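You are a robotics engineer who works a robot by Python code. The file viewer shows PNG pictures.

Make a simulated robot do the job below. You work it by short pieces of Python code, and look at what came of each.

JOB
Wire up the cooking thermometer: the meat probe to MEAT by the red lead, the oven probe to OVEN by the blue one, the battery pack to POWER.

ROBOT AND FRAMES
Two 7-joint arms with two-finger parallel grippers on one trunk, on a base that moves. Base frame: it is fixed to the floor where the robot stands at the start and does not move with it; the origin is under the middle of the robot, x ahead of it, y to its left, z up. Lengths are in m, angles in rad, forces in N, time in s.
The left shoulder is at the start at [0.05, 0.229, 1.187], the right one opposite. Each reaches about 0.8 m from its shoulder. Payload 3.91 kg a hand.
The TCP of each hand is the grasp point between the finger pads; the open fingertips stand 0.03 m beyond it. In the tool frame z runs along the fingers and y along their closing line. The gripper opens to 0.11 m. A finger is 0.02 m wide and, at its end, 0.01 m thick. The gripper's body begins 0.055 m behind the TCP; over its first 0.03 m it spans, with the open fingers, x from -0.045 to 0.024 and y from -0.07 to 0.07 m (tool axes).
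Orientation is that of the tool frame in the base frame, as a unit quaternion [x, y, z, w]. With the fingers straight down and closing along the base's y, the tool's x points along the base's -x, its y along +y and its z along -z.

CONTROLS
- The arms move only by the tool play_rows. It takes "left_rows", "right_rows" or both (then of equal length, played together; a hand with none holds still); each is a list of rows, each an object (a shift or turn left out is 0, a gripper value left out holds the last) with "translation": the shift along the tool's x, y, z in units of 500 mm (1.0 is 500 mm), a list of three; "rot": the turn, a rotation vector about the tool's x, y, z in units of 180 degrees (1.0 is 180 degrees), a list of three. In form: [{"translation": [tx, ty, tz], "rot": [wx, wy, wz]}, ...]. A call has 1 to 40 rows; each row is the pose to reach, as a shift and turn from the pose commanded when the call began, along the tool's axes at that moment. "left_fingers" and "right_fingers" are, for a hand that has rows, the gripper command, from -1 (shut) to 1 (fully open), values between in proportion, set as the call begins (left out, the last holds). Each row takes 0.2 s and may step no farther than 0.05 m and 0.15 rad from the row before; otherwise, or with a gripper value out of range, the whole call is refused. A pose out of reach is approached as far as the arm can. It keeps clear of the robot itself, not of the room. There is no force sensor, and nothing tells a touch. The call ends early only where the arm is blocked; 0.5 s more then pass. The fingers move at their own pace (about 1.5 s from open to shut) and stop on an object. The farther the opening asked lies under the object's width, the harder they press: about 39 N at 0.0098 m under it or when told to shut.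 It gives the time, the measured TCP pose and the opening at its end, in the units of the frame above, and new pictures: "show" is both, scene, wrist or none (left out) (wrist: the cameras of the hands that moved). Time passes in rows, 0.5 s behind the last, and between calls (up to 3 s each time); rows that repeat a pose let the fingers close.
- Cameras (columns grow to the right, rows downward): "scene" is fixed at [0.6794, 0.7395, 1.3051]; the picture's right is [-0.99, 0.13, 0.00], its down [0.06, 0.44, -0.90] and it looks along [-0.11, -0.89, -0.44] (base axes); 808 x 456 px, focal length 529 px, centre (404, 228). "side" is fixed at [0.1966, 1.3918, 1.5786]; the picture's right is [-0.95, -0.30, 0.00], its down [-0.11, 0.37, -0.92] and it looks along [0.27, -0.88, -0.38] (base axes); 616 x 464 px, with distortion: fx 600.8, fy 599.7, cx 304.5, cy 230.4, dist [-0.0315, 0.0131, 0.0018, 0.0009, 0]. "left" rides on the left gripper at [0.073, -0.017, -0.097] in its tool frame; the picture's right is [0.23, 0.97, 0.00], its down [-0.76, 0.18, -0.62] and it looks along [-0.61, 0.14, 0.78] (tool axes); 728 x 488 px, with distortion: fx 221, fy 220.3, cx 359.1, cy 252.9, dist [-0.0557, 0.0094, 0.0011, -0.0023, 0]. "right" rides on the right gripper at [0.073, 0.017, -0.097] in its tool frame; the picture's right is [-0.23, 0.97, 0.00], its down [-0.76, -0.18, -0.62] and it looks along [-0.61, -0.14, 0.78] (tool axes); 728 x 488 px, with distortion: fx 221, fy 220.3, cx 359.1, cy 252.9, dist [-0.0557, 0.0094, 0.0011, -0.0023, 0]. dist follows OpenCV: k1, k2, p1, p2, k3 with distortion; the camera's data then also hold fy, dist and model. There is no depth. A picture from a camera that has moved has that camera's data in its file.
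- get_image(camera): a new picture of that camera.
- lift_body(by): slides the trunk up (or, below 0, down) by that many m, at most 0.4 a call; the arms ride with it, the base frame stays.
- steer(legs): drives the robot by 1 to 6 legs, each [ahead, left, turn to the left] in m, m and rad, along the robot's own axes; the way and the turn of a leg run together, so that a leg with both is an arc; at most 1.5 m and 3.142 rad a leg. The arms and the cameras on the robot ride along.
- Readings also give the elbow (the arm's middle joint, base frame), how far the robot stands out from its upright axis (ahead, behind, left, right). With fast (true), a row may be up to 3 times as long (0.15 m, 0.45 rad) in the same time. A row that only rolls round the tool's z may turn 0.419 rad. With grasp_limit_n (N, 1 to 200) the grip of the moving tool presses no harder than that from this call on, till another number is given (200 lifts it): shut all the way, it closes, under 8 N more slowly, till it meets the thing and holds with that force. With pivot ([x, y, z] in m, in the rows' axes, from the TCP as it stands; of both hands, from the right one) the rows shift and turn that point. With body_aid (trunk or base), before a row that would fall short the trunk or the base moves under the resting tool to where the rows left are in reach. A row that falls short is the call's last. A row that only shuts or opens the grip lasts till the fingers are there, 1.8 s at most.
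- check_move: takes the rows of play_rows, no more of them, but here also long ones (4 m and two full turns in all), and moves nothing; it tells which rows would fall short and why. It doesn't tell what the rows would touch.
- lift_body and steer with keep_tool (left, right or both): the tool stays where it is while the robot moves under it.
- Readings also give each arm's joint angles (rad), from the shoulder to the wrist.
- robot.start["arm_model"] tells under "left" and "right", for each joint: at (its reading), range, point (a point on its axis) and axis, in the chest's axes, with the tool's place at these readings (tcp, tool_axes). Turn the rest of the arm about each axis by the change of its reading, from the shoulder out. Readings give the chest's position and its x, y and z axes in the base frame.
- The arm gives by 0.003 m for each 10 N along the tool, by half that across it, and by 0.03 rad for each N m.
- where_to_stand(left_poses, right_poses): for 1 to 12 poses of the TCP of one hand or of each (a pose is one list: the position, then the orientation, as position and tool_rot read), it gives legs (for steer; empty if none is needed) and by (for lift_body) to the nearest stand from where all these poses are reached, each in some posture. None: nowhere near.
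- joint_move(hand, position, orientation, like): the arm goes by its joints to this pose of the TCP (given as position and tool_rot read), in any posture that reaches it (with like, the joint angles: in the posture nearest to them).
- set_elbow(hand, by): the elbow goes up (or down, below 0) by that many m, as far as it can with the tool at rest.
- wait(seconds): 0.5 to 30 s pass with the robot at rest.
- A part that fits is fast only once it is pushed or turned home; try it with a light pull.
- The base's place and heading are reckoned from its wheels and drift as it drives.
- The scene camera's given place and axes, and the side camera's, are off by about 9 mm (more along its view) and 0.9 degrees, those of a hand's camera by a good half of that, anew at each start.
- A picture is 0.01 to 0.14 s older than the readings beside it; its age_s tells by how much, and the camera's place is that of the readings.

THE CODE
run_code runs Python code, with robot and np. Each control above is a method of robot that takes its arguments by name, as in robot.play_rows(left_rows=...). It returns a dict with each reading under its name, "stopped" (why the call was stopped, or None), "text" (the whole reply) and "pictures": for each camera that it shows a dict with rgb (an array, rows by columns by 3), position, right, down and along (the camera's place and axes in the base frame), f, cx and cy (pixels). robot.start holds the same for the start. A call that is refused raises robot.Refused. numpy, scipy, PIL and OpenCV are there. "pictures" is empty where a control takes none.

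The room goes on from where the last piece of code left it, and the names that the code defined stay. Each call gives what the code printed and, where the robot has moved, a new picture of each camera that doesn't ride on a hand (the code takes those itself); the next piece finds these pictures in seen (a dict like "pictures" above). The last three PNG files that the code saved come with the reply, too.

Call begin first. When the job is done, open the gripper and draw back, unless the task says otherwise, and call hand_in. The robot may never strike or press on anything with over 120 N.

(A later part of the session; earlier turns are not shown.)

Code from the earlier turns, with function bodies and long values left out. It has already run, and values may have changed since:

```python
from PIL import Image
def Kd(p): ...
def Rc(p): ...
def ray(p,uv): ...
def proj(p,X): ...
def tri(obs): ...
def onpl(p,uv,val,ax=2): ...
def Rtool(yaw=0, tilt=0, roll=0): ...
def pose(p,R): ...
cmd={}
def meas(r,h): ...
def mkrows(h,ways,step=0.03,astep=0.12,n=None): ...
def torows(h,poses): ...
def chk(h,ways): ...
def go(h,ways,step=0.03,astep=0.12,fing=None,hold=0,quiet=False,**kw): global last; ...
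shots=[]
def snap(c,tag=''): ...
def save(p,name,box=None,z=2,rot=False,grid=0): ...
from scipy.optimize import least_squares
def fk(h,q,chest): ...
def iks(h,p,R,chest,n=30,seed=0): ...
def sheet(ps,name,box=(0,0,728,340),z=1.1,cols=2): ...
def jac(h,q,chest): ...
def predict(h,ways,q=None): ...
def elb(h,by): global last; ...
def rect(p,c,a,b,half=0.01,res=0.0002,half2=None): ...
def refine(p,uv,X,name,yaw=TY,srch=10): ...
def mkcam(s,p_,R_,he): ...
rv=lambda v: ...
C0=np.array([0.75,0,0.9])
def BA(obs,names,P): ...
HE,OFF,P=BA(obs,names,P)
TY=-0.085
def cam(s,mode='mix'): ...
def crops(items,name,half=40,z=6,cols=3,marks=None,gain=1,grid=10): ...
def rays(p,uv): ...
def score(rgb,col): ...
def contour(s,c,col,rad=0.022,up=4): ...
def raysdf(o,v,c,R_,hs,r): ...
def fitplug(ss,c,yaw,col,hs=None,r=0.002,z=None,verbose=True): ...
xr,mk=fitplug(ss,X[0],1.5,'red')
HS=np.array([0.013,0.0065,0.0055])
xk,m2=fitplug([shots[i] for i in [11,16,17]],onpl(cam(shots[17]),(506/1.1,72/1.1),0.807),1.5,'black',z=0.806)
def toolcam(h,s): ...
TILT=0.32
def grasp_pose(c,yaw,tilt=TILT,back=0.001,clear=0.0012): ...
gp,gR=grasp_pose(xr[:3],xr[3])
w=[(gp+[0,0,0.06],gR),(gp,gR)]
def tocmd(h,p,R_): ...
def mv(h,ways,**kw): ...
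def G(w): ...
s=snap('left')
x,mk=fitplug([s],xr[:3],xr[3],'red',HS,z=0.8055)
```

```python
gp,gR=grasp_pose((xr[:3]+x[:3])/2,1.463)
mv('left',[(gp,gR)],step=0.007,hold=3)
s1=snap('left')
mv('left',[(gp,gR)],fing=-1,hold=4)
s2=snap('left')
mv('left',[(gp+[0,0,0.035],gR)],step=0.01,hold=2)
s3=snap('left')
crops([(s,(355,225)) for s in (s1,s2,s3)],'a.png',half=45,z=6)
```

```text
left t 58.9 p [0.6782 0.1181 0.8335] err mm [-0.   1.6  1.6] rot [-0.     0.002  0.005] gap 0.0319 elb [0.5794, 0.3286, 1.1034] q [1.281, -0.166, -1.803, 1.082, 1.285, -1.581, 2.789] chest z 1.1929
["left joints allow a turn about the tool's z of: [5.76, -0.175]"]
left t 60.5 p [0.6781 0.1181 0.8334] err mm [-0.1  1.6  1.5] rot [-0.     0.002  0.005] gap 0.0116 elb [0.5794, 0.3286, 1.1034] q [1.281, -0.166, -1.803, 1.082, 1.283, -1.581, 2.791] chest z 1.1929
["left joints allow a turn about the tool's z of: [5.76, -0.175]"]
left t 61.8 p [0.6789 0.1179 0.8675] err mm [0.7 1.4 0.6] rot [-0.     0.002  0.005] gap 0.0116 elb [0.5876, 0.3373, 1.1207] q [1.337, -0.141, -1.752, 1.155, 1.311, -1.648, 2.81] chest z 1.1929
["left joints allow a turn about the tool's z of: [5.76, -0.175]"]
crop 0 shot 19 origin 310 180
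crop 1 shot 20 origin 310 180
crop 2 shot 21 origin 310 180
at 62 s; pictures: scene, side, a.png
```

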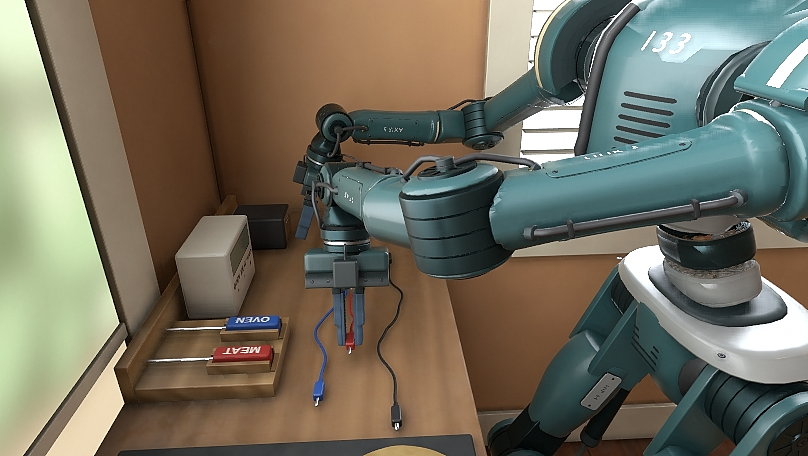

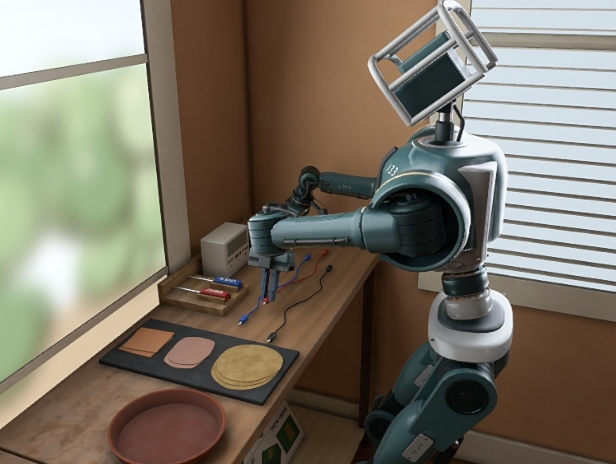

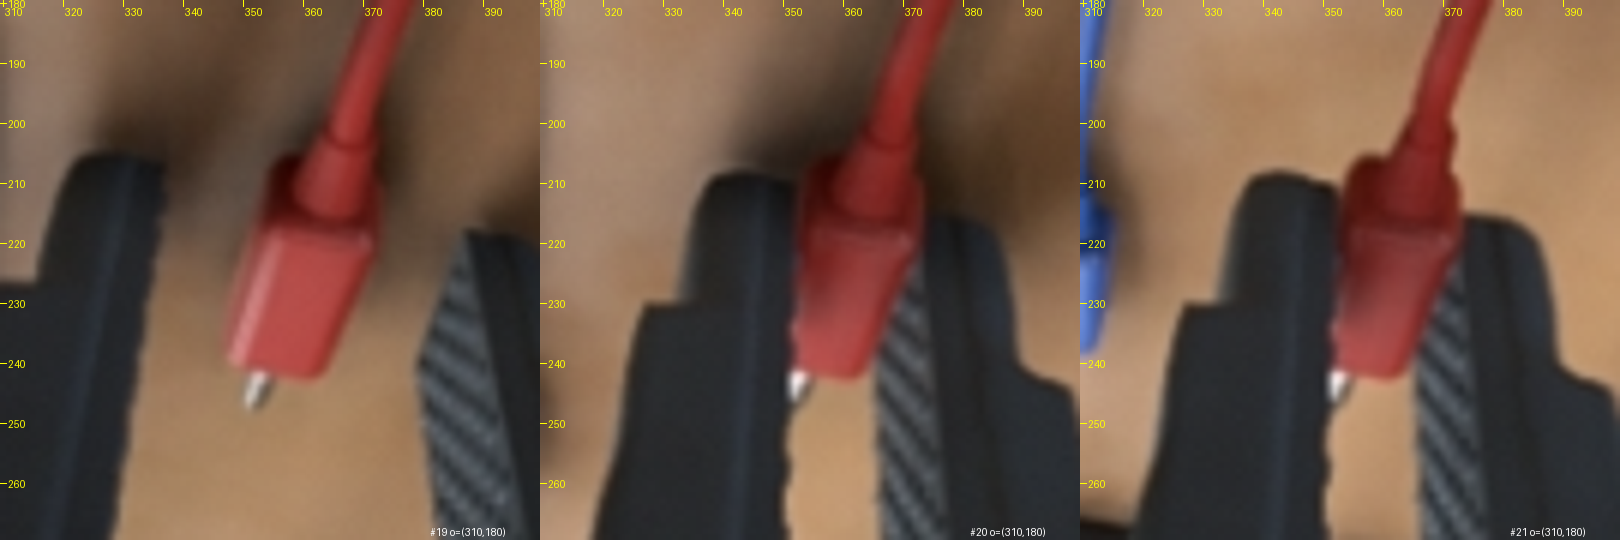

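```python
def inhand(s,col,c0,yaw0,hs=HS):
    x,_=fitplug([s],c0,yaw0,col,hs,z=0.8055)
    p_,R_=cam(s)['tool'];c=R_.T@(x[:3]-p_);d=R_.T@np.array([np.cos(x[3]),np.sin(x[3]),0]);print('in tool',c,d)
    c[1]=0;d[1]=0;return c,d/np.linalg.norm(d)
hc,hd=inhand(s1,'red',xr[:3],xr[3]);PL=0.027
tipT=hc+hd*PL;print(tipT,proj(toolcam('left',s3),tipT))
def nrm(y): return np.array([np.cos(y),np.sin(y),0])
def plugpose(H,yaw,gap,tipT,hd,dy=0,dz=0):
    t=np.arctan2(hd[2],-hd[0]);R_=Rtool(yaw,t)
    return H-nrm(yaw)*gap+nrm(yaw+np.pi/2)*dy+[0,0,dz]-R_@tipT,R_
pp,pR=plugpose(P['pM'],TY,0.015,tipT,hd);print(pp,pR@hd)
w=[(gp+[0.01,0,0.05],gR),(pp+[-0.025,0,0.02],pR),(pp,pR)]
predict('left',w)
mv('left',w,step=0.015,astep=0.1,hold=2)
w=[([0.74,-0.18,0.90],Rtool(TY,0.4)),([0.77,-0.08,0.90],Rtool(0,0.6)),([0.785,-0.035,0.88],Rtool(0.1,0.75))]
predict('right',w);print(chk('right',w))
```

```text
red c [0.6778 0.1263 0.8055] yaw 1.473 size mm [26.  12.2 11. ] rms mm 0.43 [np.int64(38)]
in tool [0.0002 0.0012 0.0291] [-0.949   0.0073  0.3152]
[-0.0254  0.      0.0376] [[350.7782 246.4418]]
[0.7357 0.138  0.8635] [ 0.9964 -0.0849  0.    ]
pred q [ 1.45  0.1  -1.9   1.43  1.16 -1.14  1.4 ] elbow [0.5971 0.4135 1.1487] min y 0.335 min z 1.127 res 0.0
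left t 66.5 p [0.7359 0.1385 0.8632] err mm [-0.1  0.5  0.6] rot [ 0.001 -0.005  0.004] gap 0.0116 elb [0.5979, 0.4158, 1.147] q [1.45, 0.103, -1.908, 1.431, 1.154, -1.141, 1.412] chest z 1.1949
["left joints allow a turn about the tool's z of: [4.363, -2.443]"]
pred q [ 0.43  0.59 -0.61  1.82 -2.81  1.18 -2.54] elbow [ 0.4165 -0.2203  0.9616] min y -0.298 min z 0.962 res 0.0
every row is in reach
at 67 s; pictures: scene, side
```

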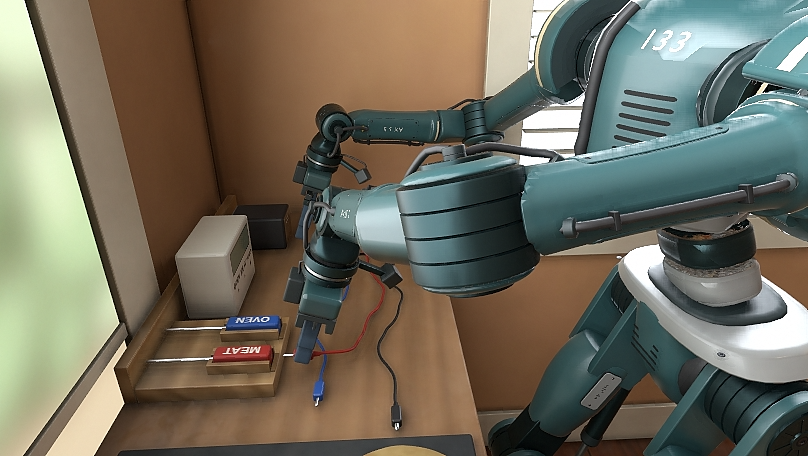

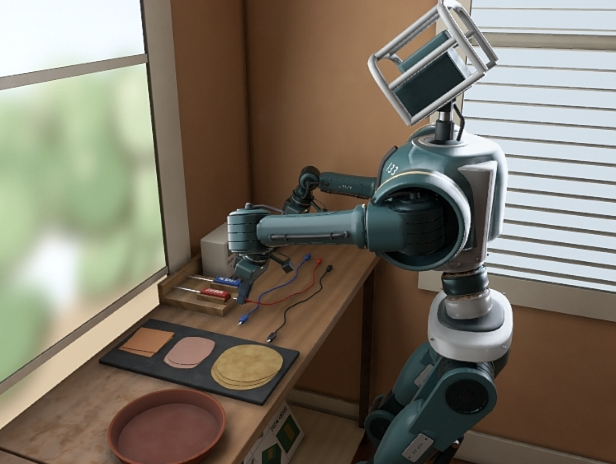

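```python
mv('right',w,fing=G(0.032),hold=2)
a=snap('left');b=snap('right')
save(b,'b.png',z=2,rot=True)
def tipW(a): p_,R_=cam(a)['tool'];return p_+R_@tipT
crops([(a,P['pM']),(b,P['pM']-nrm(TY)*0.012)],'a.png',half=40,z=9,marks=[P['pM'],tipW(a)])
```

```text
right t 68.8 p [ 0.785 -0.036  0.88 ] err mm [-0.3 -0.5 -0.4] rot [ 0.     0.002 -0.001] gap 0.0323 elb [0.4235, -0.2302, 0.9665] q [0.48, 0.627, -0.675, 1.829, -2.789, 1.178, -2.487] chest z 1.1914
["right joints allow a turn about the tool's z of: [5.585, -1.745]"]
crop 0 shot 22 origin 307 216
crop 1 shot 23 origin 613 77
at 69 s; pictures: scene, side, b.png, a.png
```

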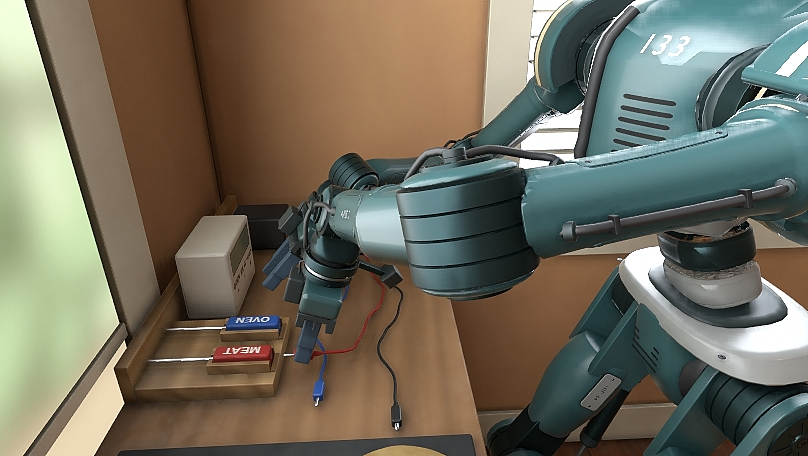

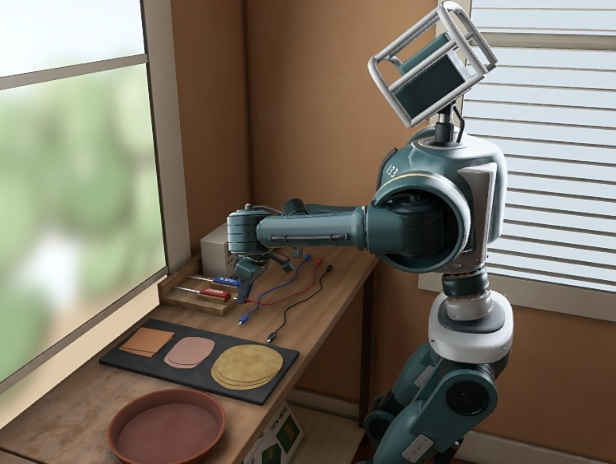

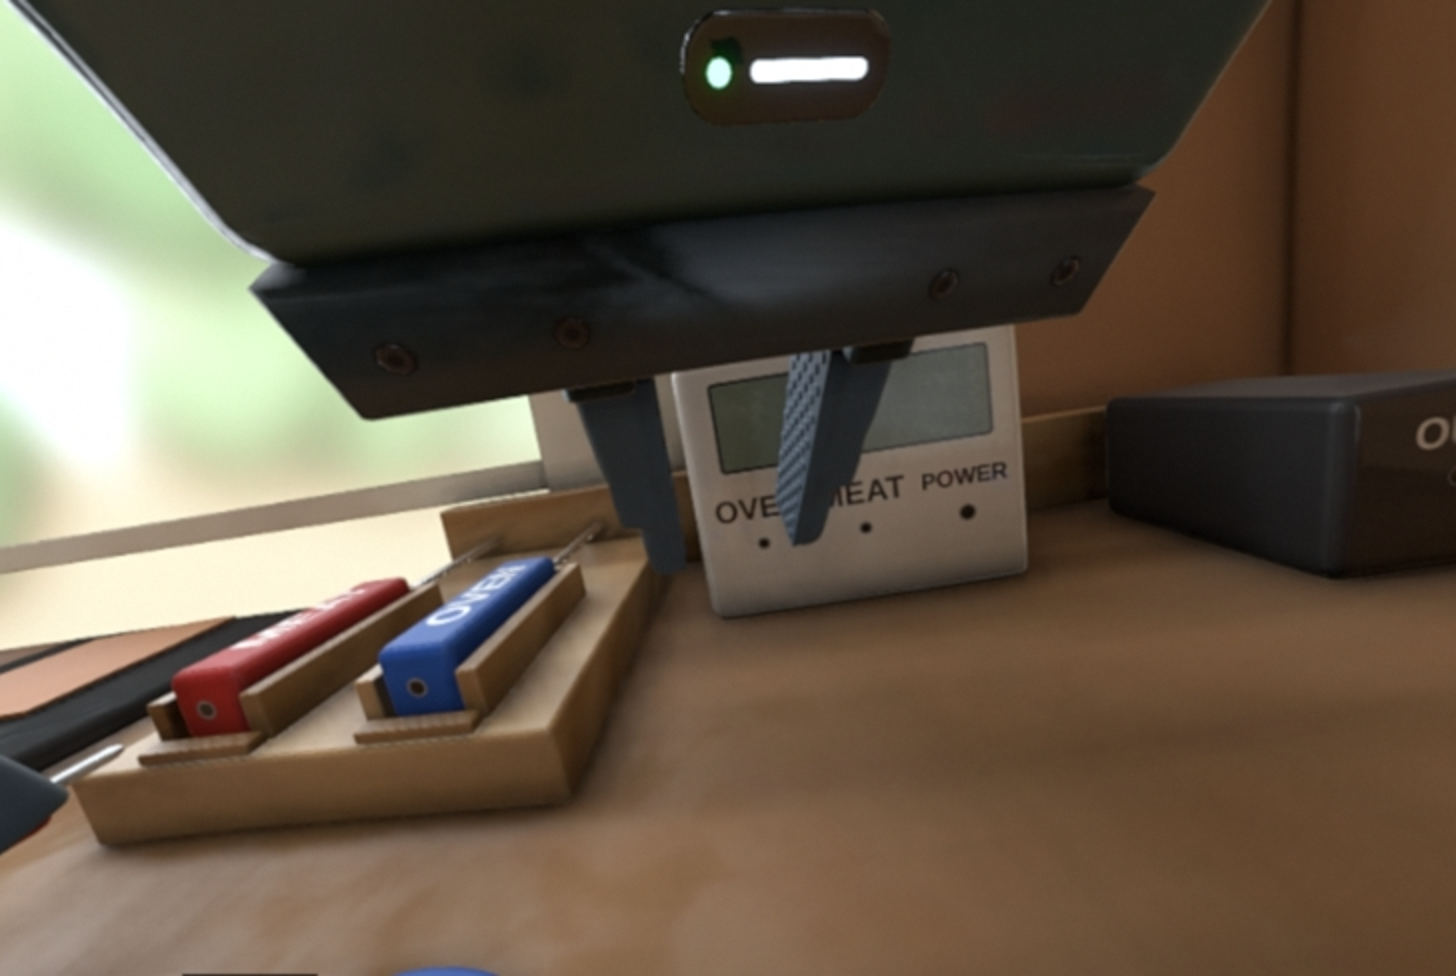

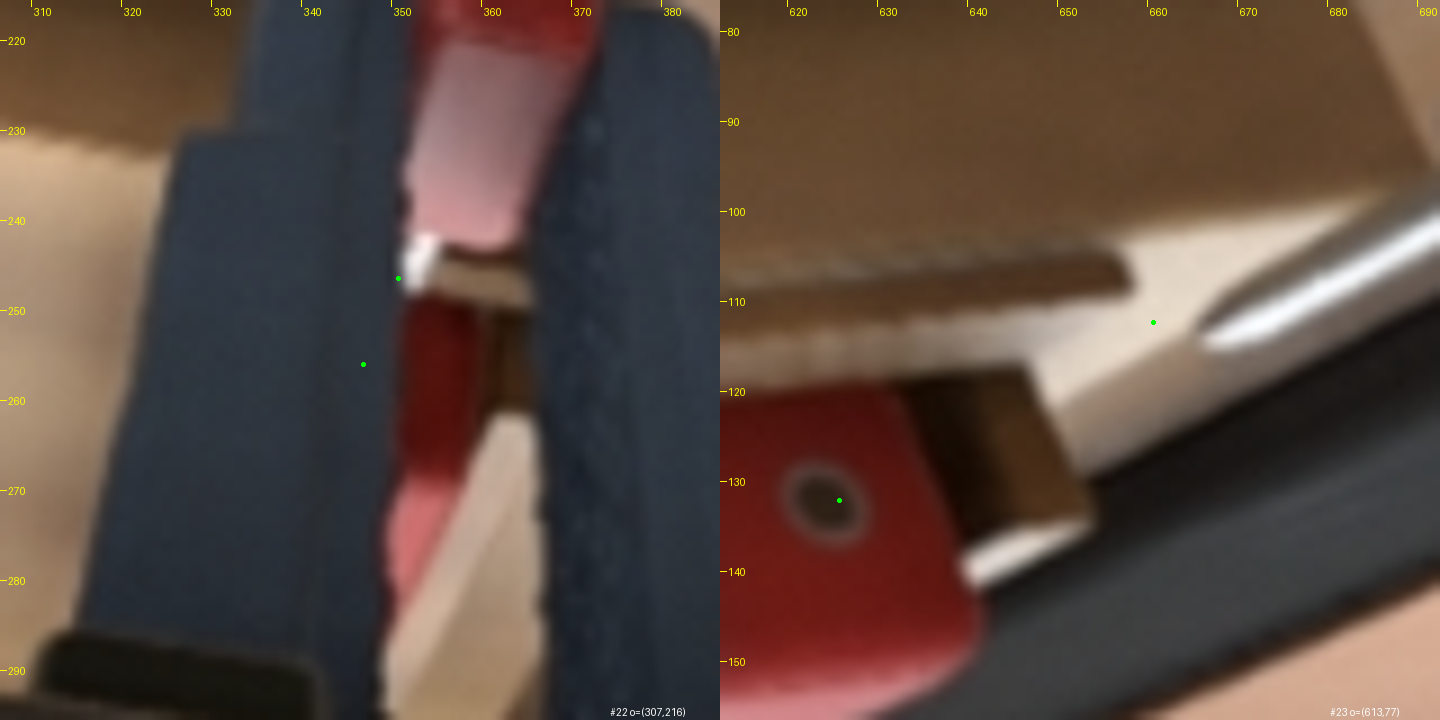

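```python
def localize(s,ks,show=True,sp=0.0008,sr=0.002):
    s.pop('ba',None);C=cam(s);p0,R0=C['tool'];h=s['cam'];o={};ims_=[]
    for k in ks:
        o[k],im=refine(C,proj(C,P[k])[0],P[k],k,srch=14);ims_.append(np.clip(im*(2.5 if k=='bat' else 1),0,255))
    def f(x):
        c=mkcam(s,p0+x[:3],rv(x[3:])@R0,HE[h]);return np.r_[x[:3]/sp,x[3:]/sr,(proj(c,[P[k] for k in ks])-np.array([o[k] for k in ks])).ravel()/.2]
    r=least_squares(f,np.zeros(6),x_scale=1e-3);s['ba']=mkcam(s,p0+r.x[:3],rv(r.x[3:])@R0,HE[h]);s['obs']=o
    if show: print('loc',s['id'],h,np.round(r.x*1e3,2),'res px',np.round(r.fun[6:]*.2,2))
    return np.hstack(ims_).astype(np.uint8)
def rel(X,k,yaw=None):
    yaw=TY if yaw is None else yaw
    return np.round((X-P[k])@rv([0,0,yaw])*1e3,2)
save(a,'a.png',z=2)
i2=localize(b,['pM','pO','tO','tM','tP']);i1=localize(a,['pO','tP','tM','tO'])
Image.fromarray(np.hstack([i1,i2])).save('b.png')
T_,e=tri([(cam(a),(351.8,247.3)),(cam(b),(665.8,113.8))]);print(rel(T_,'pM'),e,'model',rel(tipW(a),'pM'))
p_,R_=cam(a)['tool'];print('tip in tool',R_.T@(T_-p_),tipT)
```

```text
loc 23 right [-0.77  1.06 -0.36  1.31  0.51 -4.56] res px [-0.16  0.09  0.26 -0.09 -0.01  0.02 -0.06 -0.03 -0.05 -0.03]
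loc 22 left [ 0.52 -0.48  0.35  0.86 -0.93  0.44] res px [ 0.12 -0.01  0.22 -0.06  0.1   0.05 -0.53  0.06]
[-16.65   0.56   2.55] [array([ 0. , -0.2]), array([-0.1,  0.3])] model [-14.24   0.01   0.43]
tip in tool [-0.0238  0.0006  0.0348] [-0.0254  0.      0.0376]
at 69 s; pictures: a.png, b.png
```

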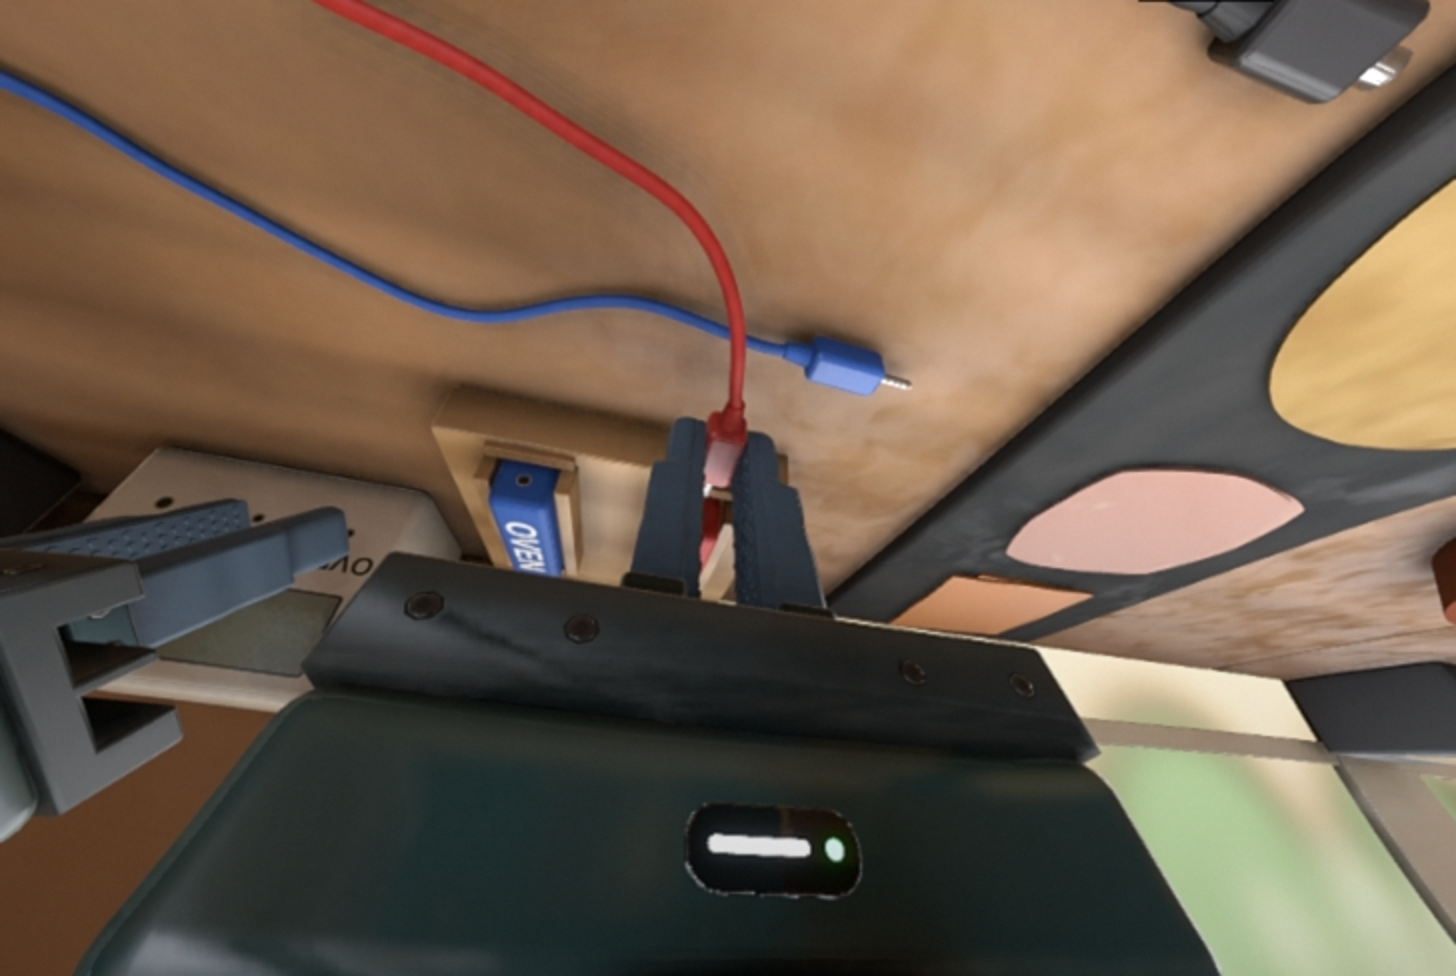

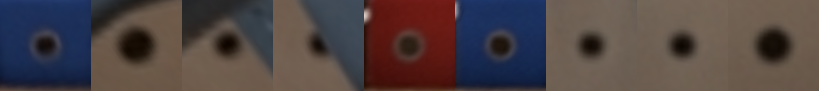

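```python
def nudge(h,d,yaw=None,step=0.004,hold=3,**kw):
    yaw=TY if yaw is None else yaw
    p_,R_=cmd[h];return go(h,[(p_+rv([0,0,yaw])@np.array(d)*1e-3,R_)],step=step,hold=hold,**kw)
def axisline(k,yaw=None,L=0.03): 
    yaw=TY if yaw is None else yaw
    return np.array([P[k]-nrm(yaw)*t for t in np.linspace(0,L,5)])
nudge('left',[12.5,-0.5,-2.3])
a=snap('left');b=snap('right')
localize(b,['pM','pO','tO','tM','tP']);localize(a,['pO','tP'])
crops([(a,P['pM']),(b,P['pM']-nrm(TY)*0.008)],'a.png',half=30,z=12,marks=[P['pM'],axisline('pM')+[0,0,0.004],axisline('pM')-[0,0,0.004]],grid=5)
```

```text
left t 70.3 p [0.7479 0.1357 0.8622] err mm [-0.5 -0.8  1.9] rot [ 0.001 -0.005  0.004] gap 0.0116 elb [0.5984, 0.409, 1.1442] q [1.447, 0.091, -1.895, 1.377, 1.171, -1.134, 1.367] chest z 1.1914
["left joints allow a turn about the tool's z of: [4.363, -2.443]"]
loc 25 right [-0.84  0.89 -0.31  0.65  0.76 -5.13] res px [-0.21 -0.03  0.33  0.03  0.    0.07 -0.1  -0.03 -0.06 -0.09]
loc 24 left [ 0.19  0.67 -0.64 -0.86 -0.32  2.18] res px [ 0.01 -0.09  0.03  0.1 ]
crop 0 shot 24 origin 320 221
crop 1 shot 25 origin 611 93
at 70 s; pictures: scene, side, a.png
```

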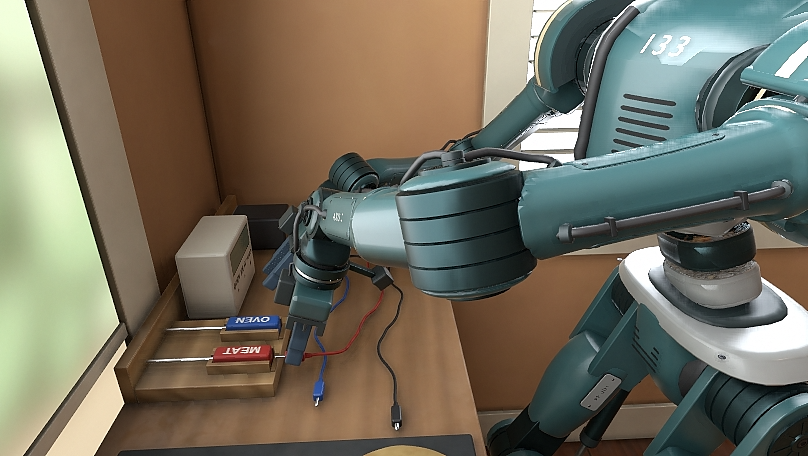

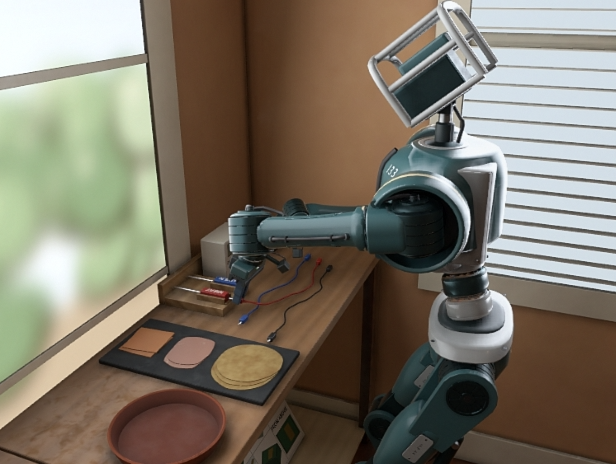

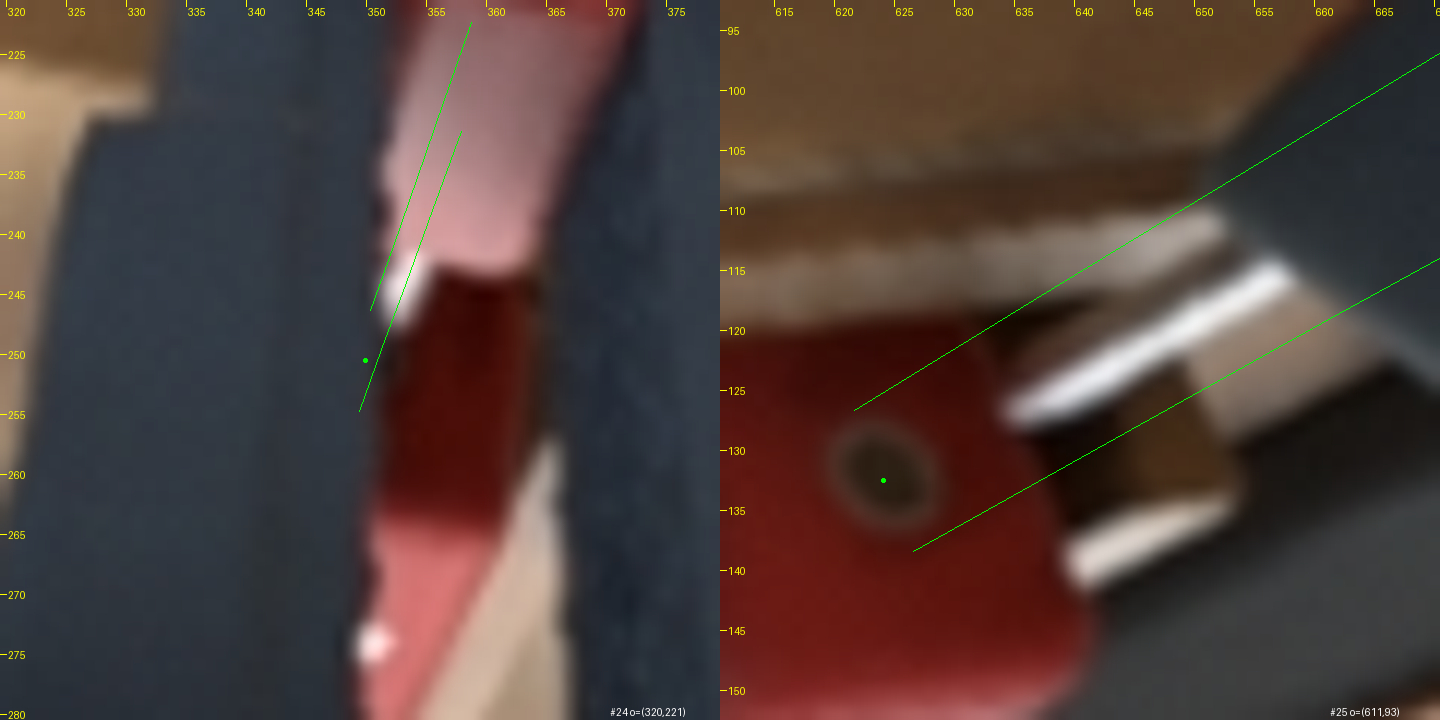

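```python
T_,e=tri([(cam(a),(351.8,247.3)),(cam(b),(634,126.3))]);print(rel(T_,'pM'),e)
b0=b
nudge('left',[9,-0.4,0],step=0.0015)
a=snap('left');b=snap('right')
localize(b,['pO','tO','tM','tP'])
crops([(a,P['pM']),(b,P['pM']-nrm(TY)*0.004)],'a.png',half=30,z=12,marks=[P['pM']],grid=5)
```

```text
[-4.46  0.59 -0.39] [array([ 0. , -0.1]), array([-0.1,  0.2])]
left t 72.4 p [0.7561 0.1364 0.8615] err mm [-1.2  1.1  1.2] rot [ 0.001 -0.005  0.004] gap 0.0116 elb [0.5984, 0.404, 1.1513] q [1.456, 0.075, -1.906, 1.335, 1.196, -1.119, 1.34] chest z 1.1881
["left joints allow a turn about the tool's z of: [4.363, -2.443]"]
loc 27 right [-0.96 -0.53  0.02  2.86  1.34 -1.96] res px [ 0.05  0.09  0.01  0.01 -0.05 -0.06 -0.07 -0.09]
crop 0 shot 26 origin 322 214
crop 1 shot 27 origin 601 97
at 72 s; pictures: scene, side, a.png
```

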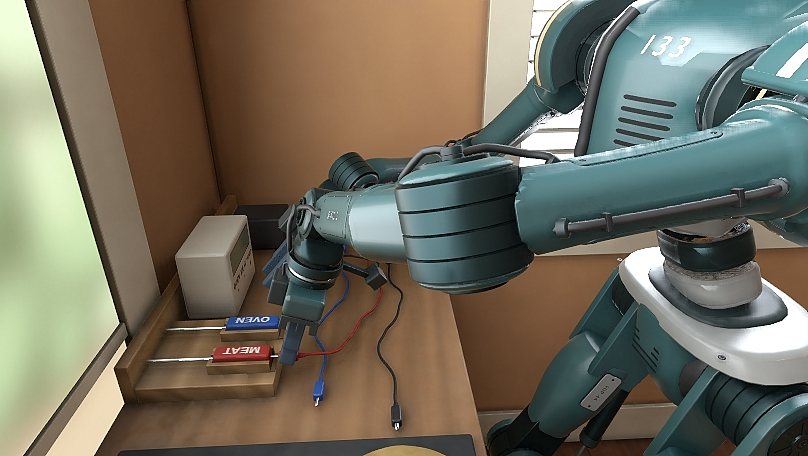

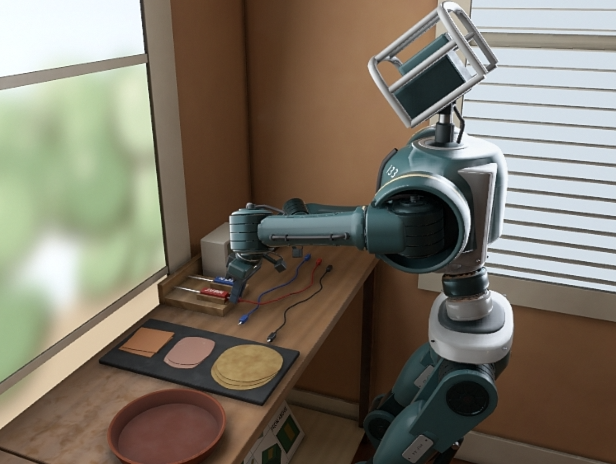

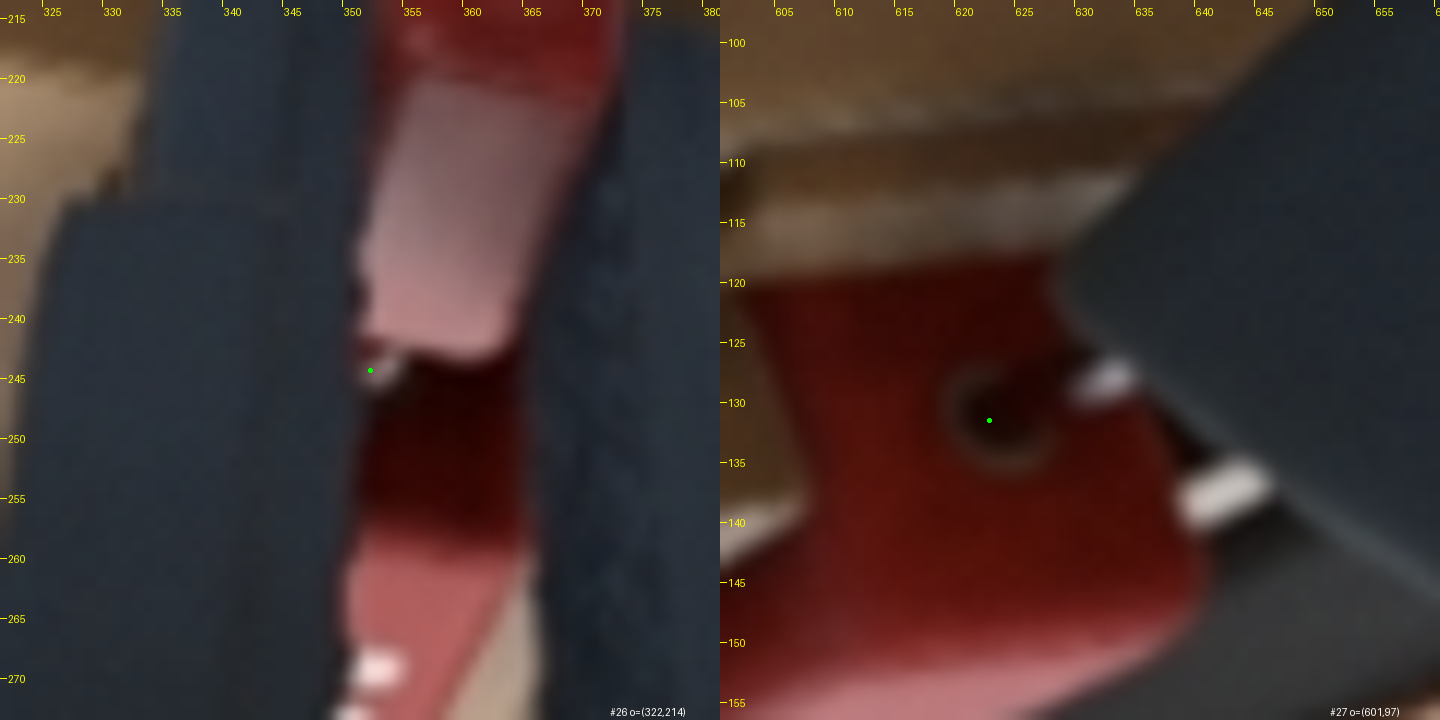

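```python
log=[(a,b)]
for d in [5,3,2]:
    nudge('left',[d,0,0],step=0.0015)
    log.append((snap('left'),snap('right')))
crops([(a,(355,245)) for a,b in log]+[(b,(610,135)) for a,b in log],'a.png',half=50,z=4,cols=4)
```

```text
left t 73.9 p [0.7593 0.136  0.8616] err mm [-3.   1.1  1.3] rot [ 0.001 -0.005  0.004] gap 0.0116 elb [0.5985, 0.4029, 1.1468] q [1.454, 0.07, -1.901, 1.314, 1.204, -1.117, 1.323] chest z 1.1881
["left joints allow a turn about the tool's z of: [4.363, -2.443]"]
left t 75.0 p [0.761  0.1356 0.8625] err mm [-4.3  1.   2.2] rot [0.005 0.    0.005] gap 0.0116 elb [0.5985, 0.4004, 1.1485] q [1.452, 0.065, -1.897, 1.3, 1.211, -1.119, 1.311] chest z 1.1881
["left joints allow a turn about the tool's z of: [4.363, -2.443]"]
left t 76.1 p [0.7631 0.1352 0.8621] err mm [-4.2  0.7  1.8] rot [0.003 0.005 0.007] gap 0.0116 elb [0.598, 0.3982, 1.1439] q [1.45, 0.063, -1.895, 1.29, 1.218, -1.121, 1.302] chest z 1.1903
["left joints allow a turn about the tool's z of: [4.363, -2.443]"]
crop 0 shot 26 origin 305 195
crop 1 shot 28 origin 305 195
crop 2 shot 30 origin 305 195
crop 3 shot 32 origin 305 195
crop 4 shot 27 origin 560 85
crop 5 shot 29 origin 560 85
crop 6 shot 31 origin 560 85
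crop 7 shot 33 origin 560 85
at 76 s; pictures: scene, side, a.png
```

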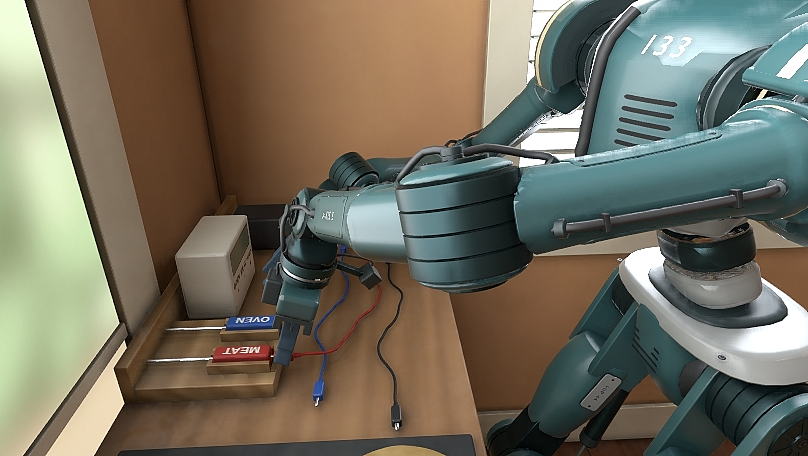

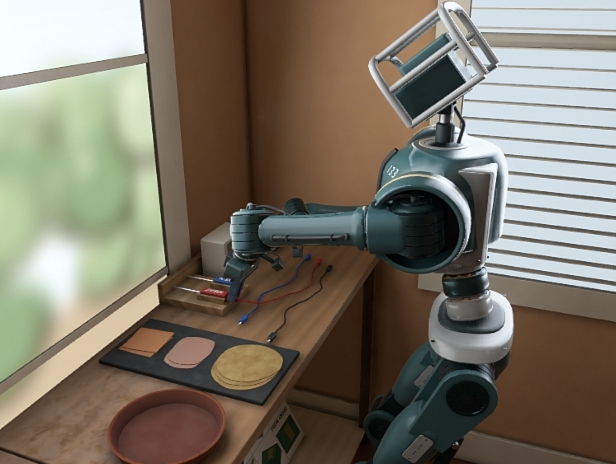

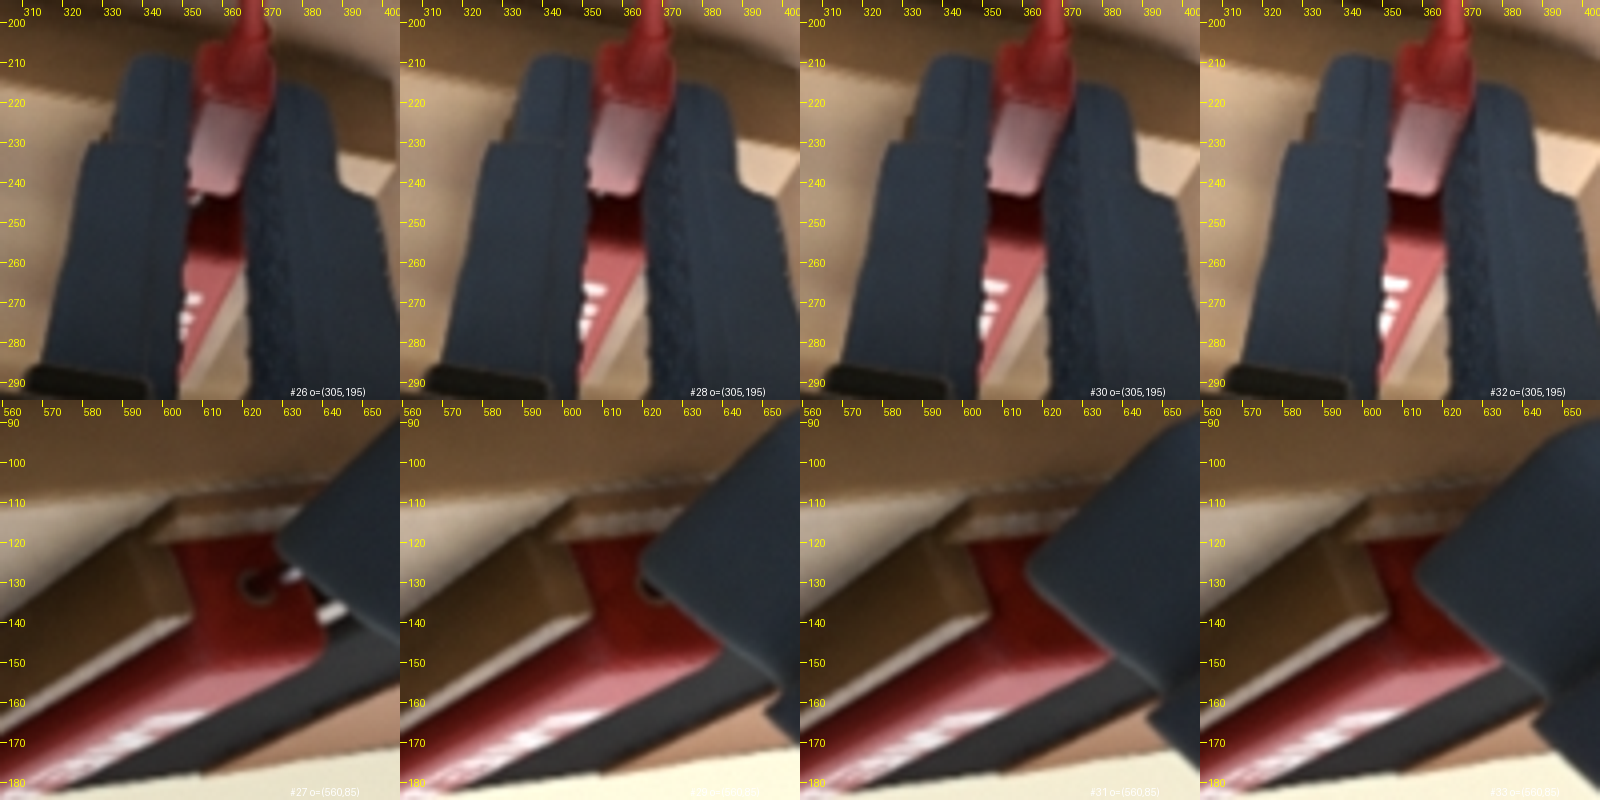

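```python
localize(shots[24],['pO','tP'],False);p_,R_=cam(shots[24])['tool'];tipM=R_.T@(T_-p_);print(tipM)
for a,b in log:
    localize(a,['pO','tP'],False);p_,R_=cam(a)['tool'];print(a['id'],rel(p_+R_@tipM,'pM'),np.round(a['obs']['pO'],2))
save(seen['scene'],'a.png',(230,320,330,390),12)
save(log[-1][1],'b.png',z=2,rot=True)
```

```text
[-0.024   0.0006  0.0351]
26 [ 4.06 -0.15 -0.23] [257.63 226.21]
28 [ 8.09 -0.25 -0.23] [256.9  222.65]
30 [ 9.7  -0.42 -0.28] [256.72 221.39]
32 [10.89 -0.55 -0.48] [256.59 220.44]
at 76 s; pictures: a.png, b.png
```

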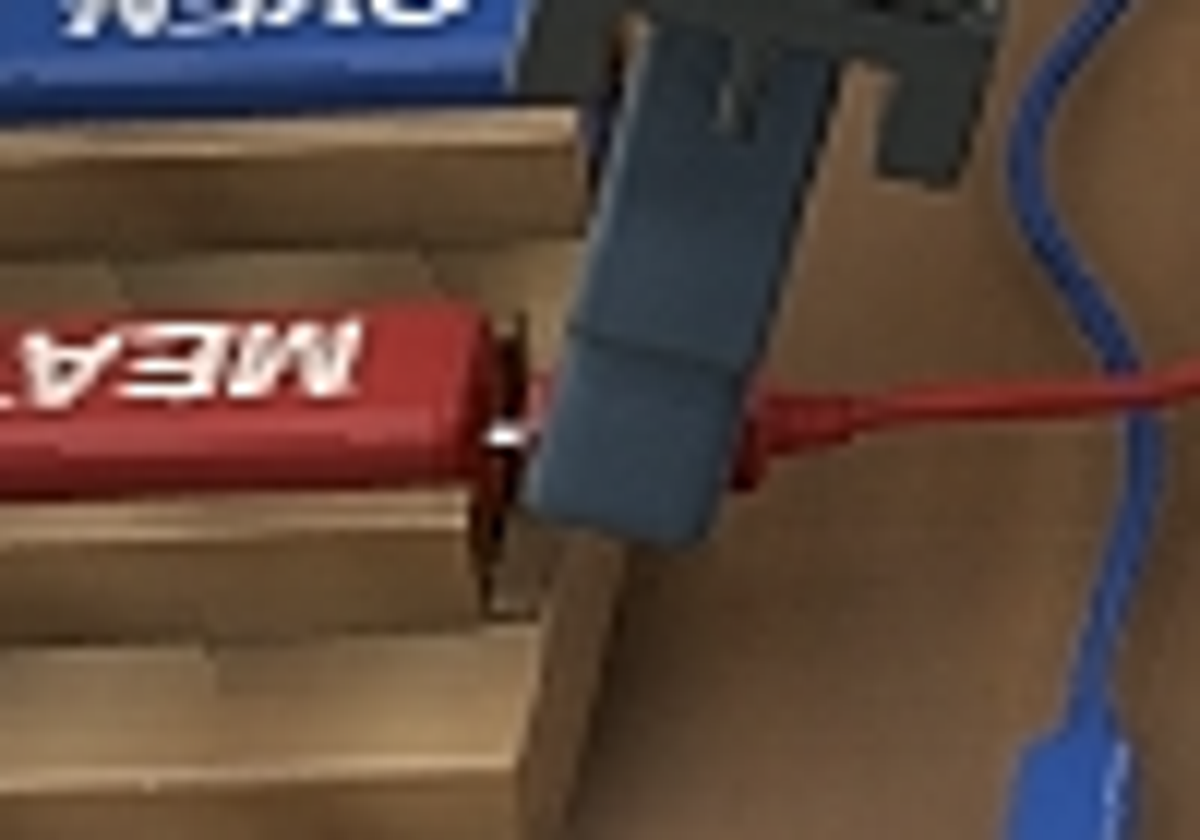

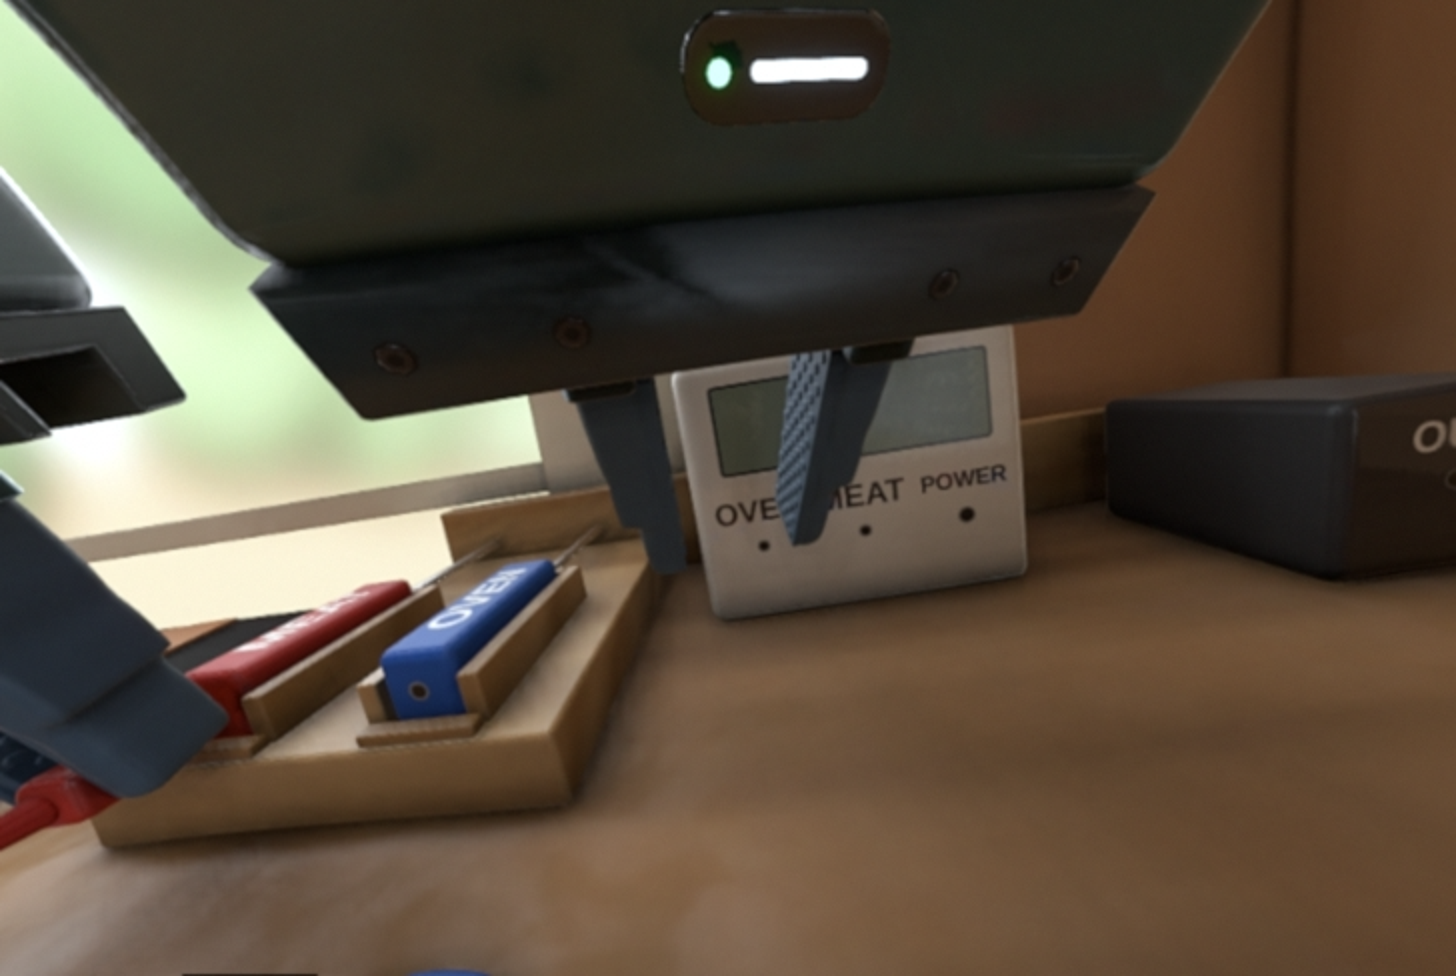

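```python
sc=[]
for d in [2,2,2]:
    nudge('left',[d,0,0],step=0.001)
    a=snap('left');localize(a,['pO','tP'],False);p_,R_=cam(a)['tool'];print('  depth',rel(p_+R_@tipM,'pM'),np.round(a['obs']['pO'],2))
    log.append((a,None));sc.append(snap('scene'))
crops([(a,(355,245)) for a,b in log[-3:]]+[(s,(275,355)) for s in sc],'a.png',half=32,z=8,cols=3)
```

```text
left t 77.2 p [0.7649 0.1347 0.8626] err mm [-4.4  0.4  2.3] rot [0.005 0.003 0.005] gap 0.0116 elb [0.5987, 0.3998, 1.1432] q [1.449, 0.059, -1.894, 1.279, 1.218, -1.119, 1.293] chest z 1.1903
["left joints allow a turn about the tool's z of: [4.189, -2.618]"]
  depth [12.07 -0.12  0.52] [256.17 218.08]
left t 78.3 p [0.768  0.136  0.8626] err mm [-3.3  1.9  2.3] rot [0.005 0.005 0.005] gap 0.0116 elb [0.5987, 0.3989, 1.1455] q [1.447, 0.056, -1.892, 1.269, 1.222, -1.119, 1.285] chest z 1.1903
["left joints allow a turn about the tool's z of: [4.189, -2.618]"]
  depth [17.26 -1.49 -2.46] [255.78 216.63]
left t 79.4 p [0.768  0.1358 0.8627] err mm [-5.2  1.8  2.4] rot [0.003 0.007 0.005] gap 0.0116 elb [0.5965, 0.3959, 1.1454] q [1.445, 0.052, -1.89, 1.262, 1.227, -1.121, 1.278] chest z 1.1903
["left joints allow a turn about the tool's z of: [4.189, -2.618]"]
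  depth [16.11 -1.15 -1.56] [255.92 216.67]
crop 0 shot 34 origin 323 213
crop 1 shot 36 origin 323 213
crop 2 shot 38 origin 323 213
crop 3 shot 35 origin 243 323
crop 4 shot 37 origin 243 323
crop 5 shot 39 origin 243 323
at 79 s; pictures: scene, side, a.png
```

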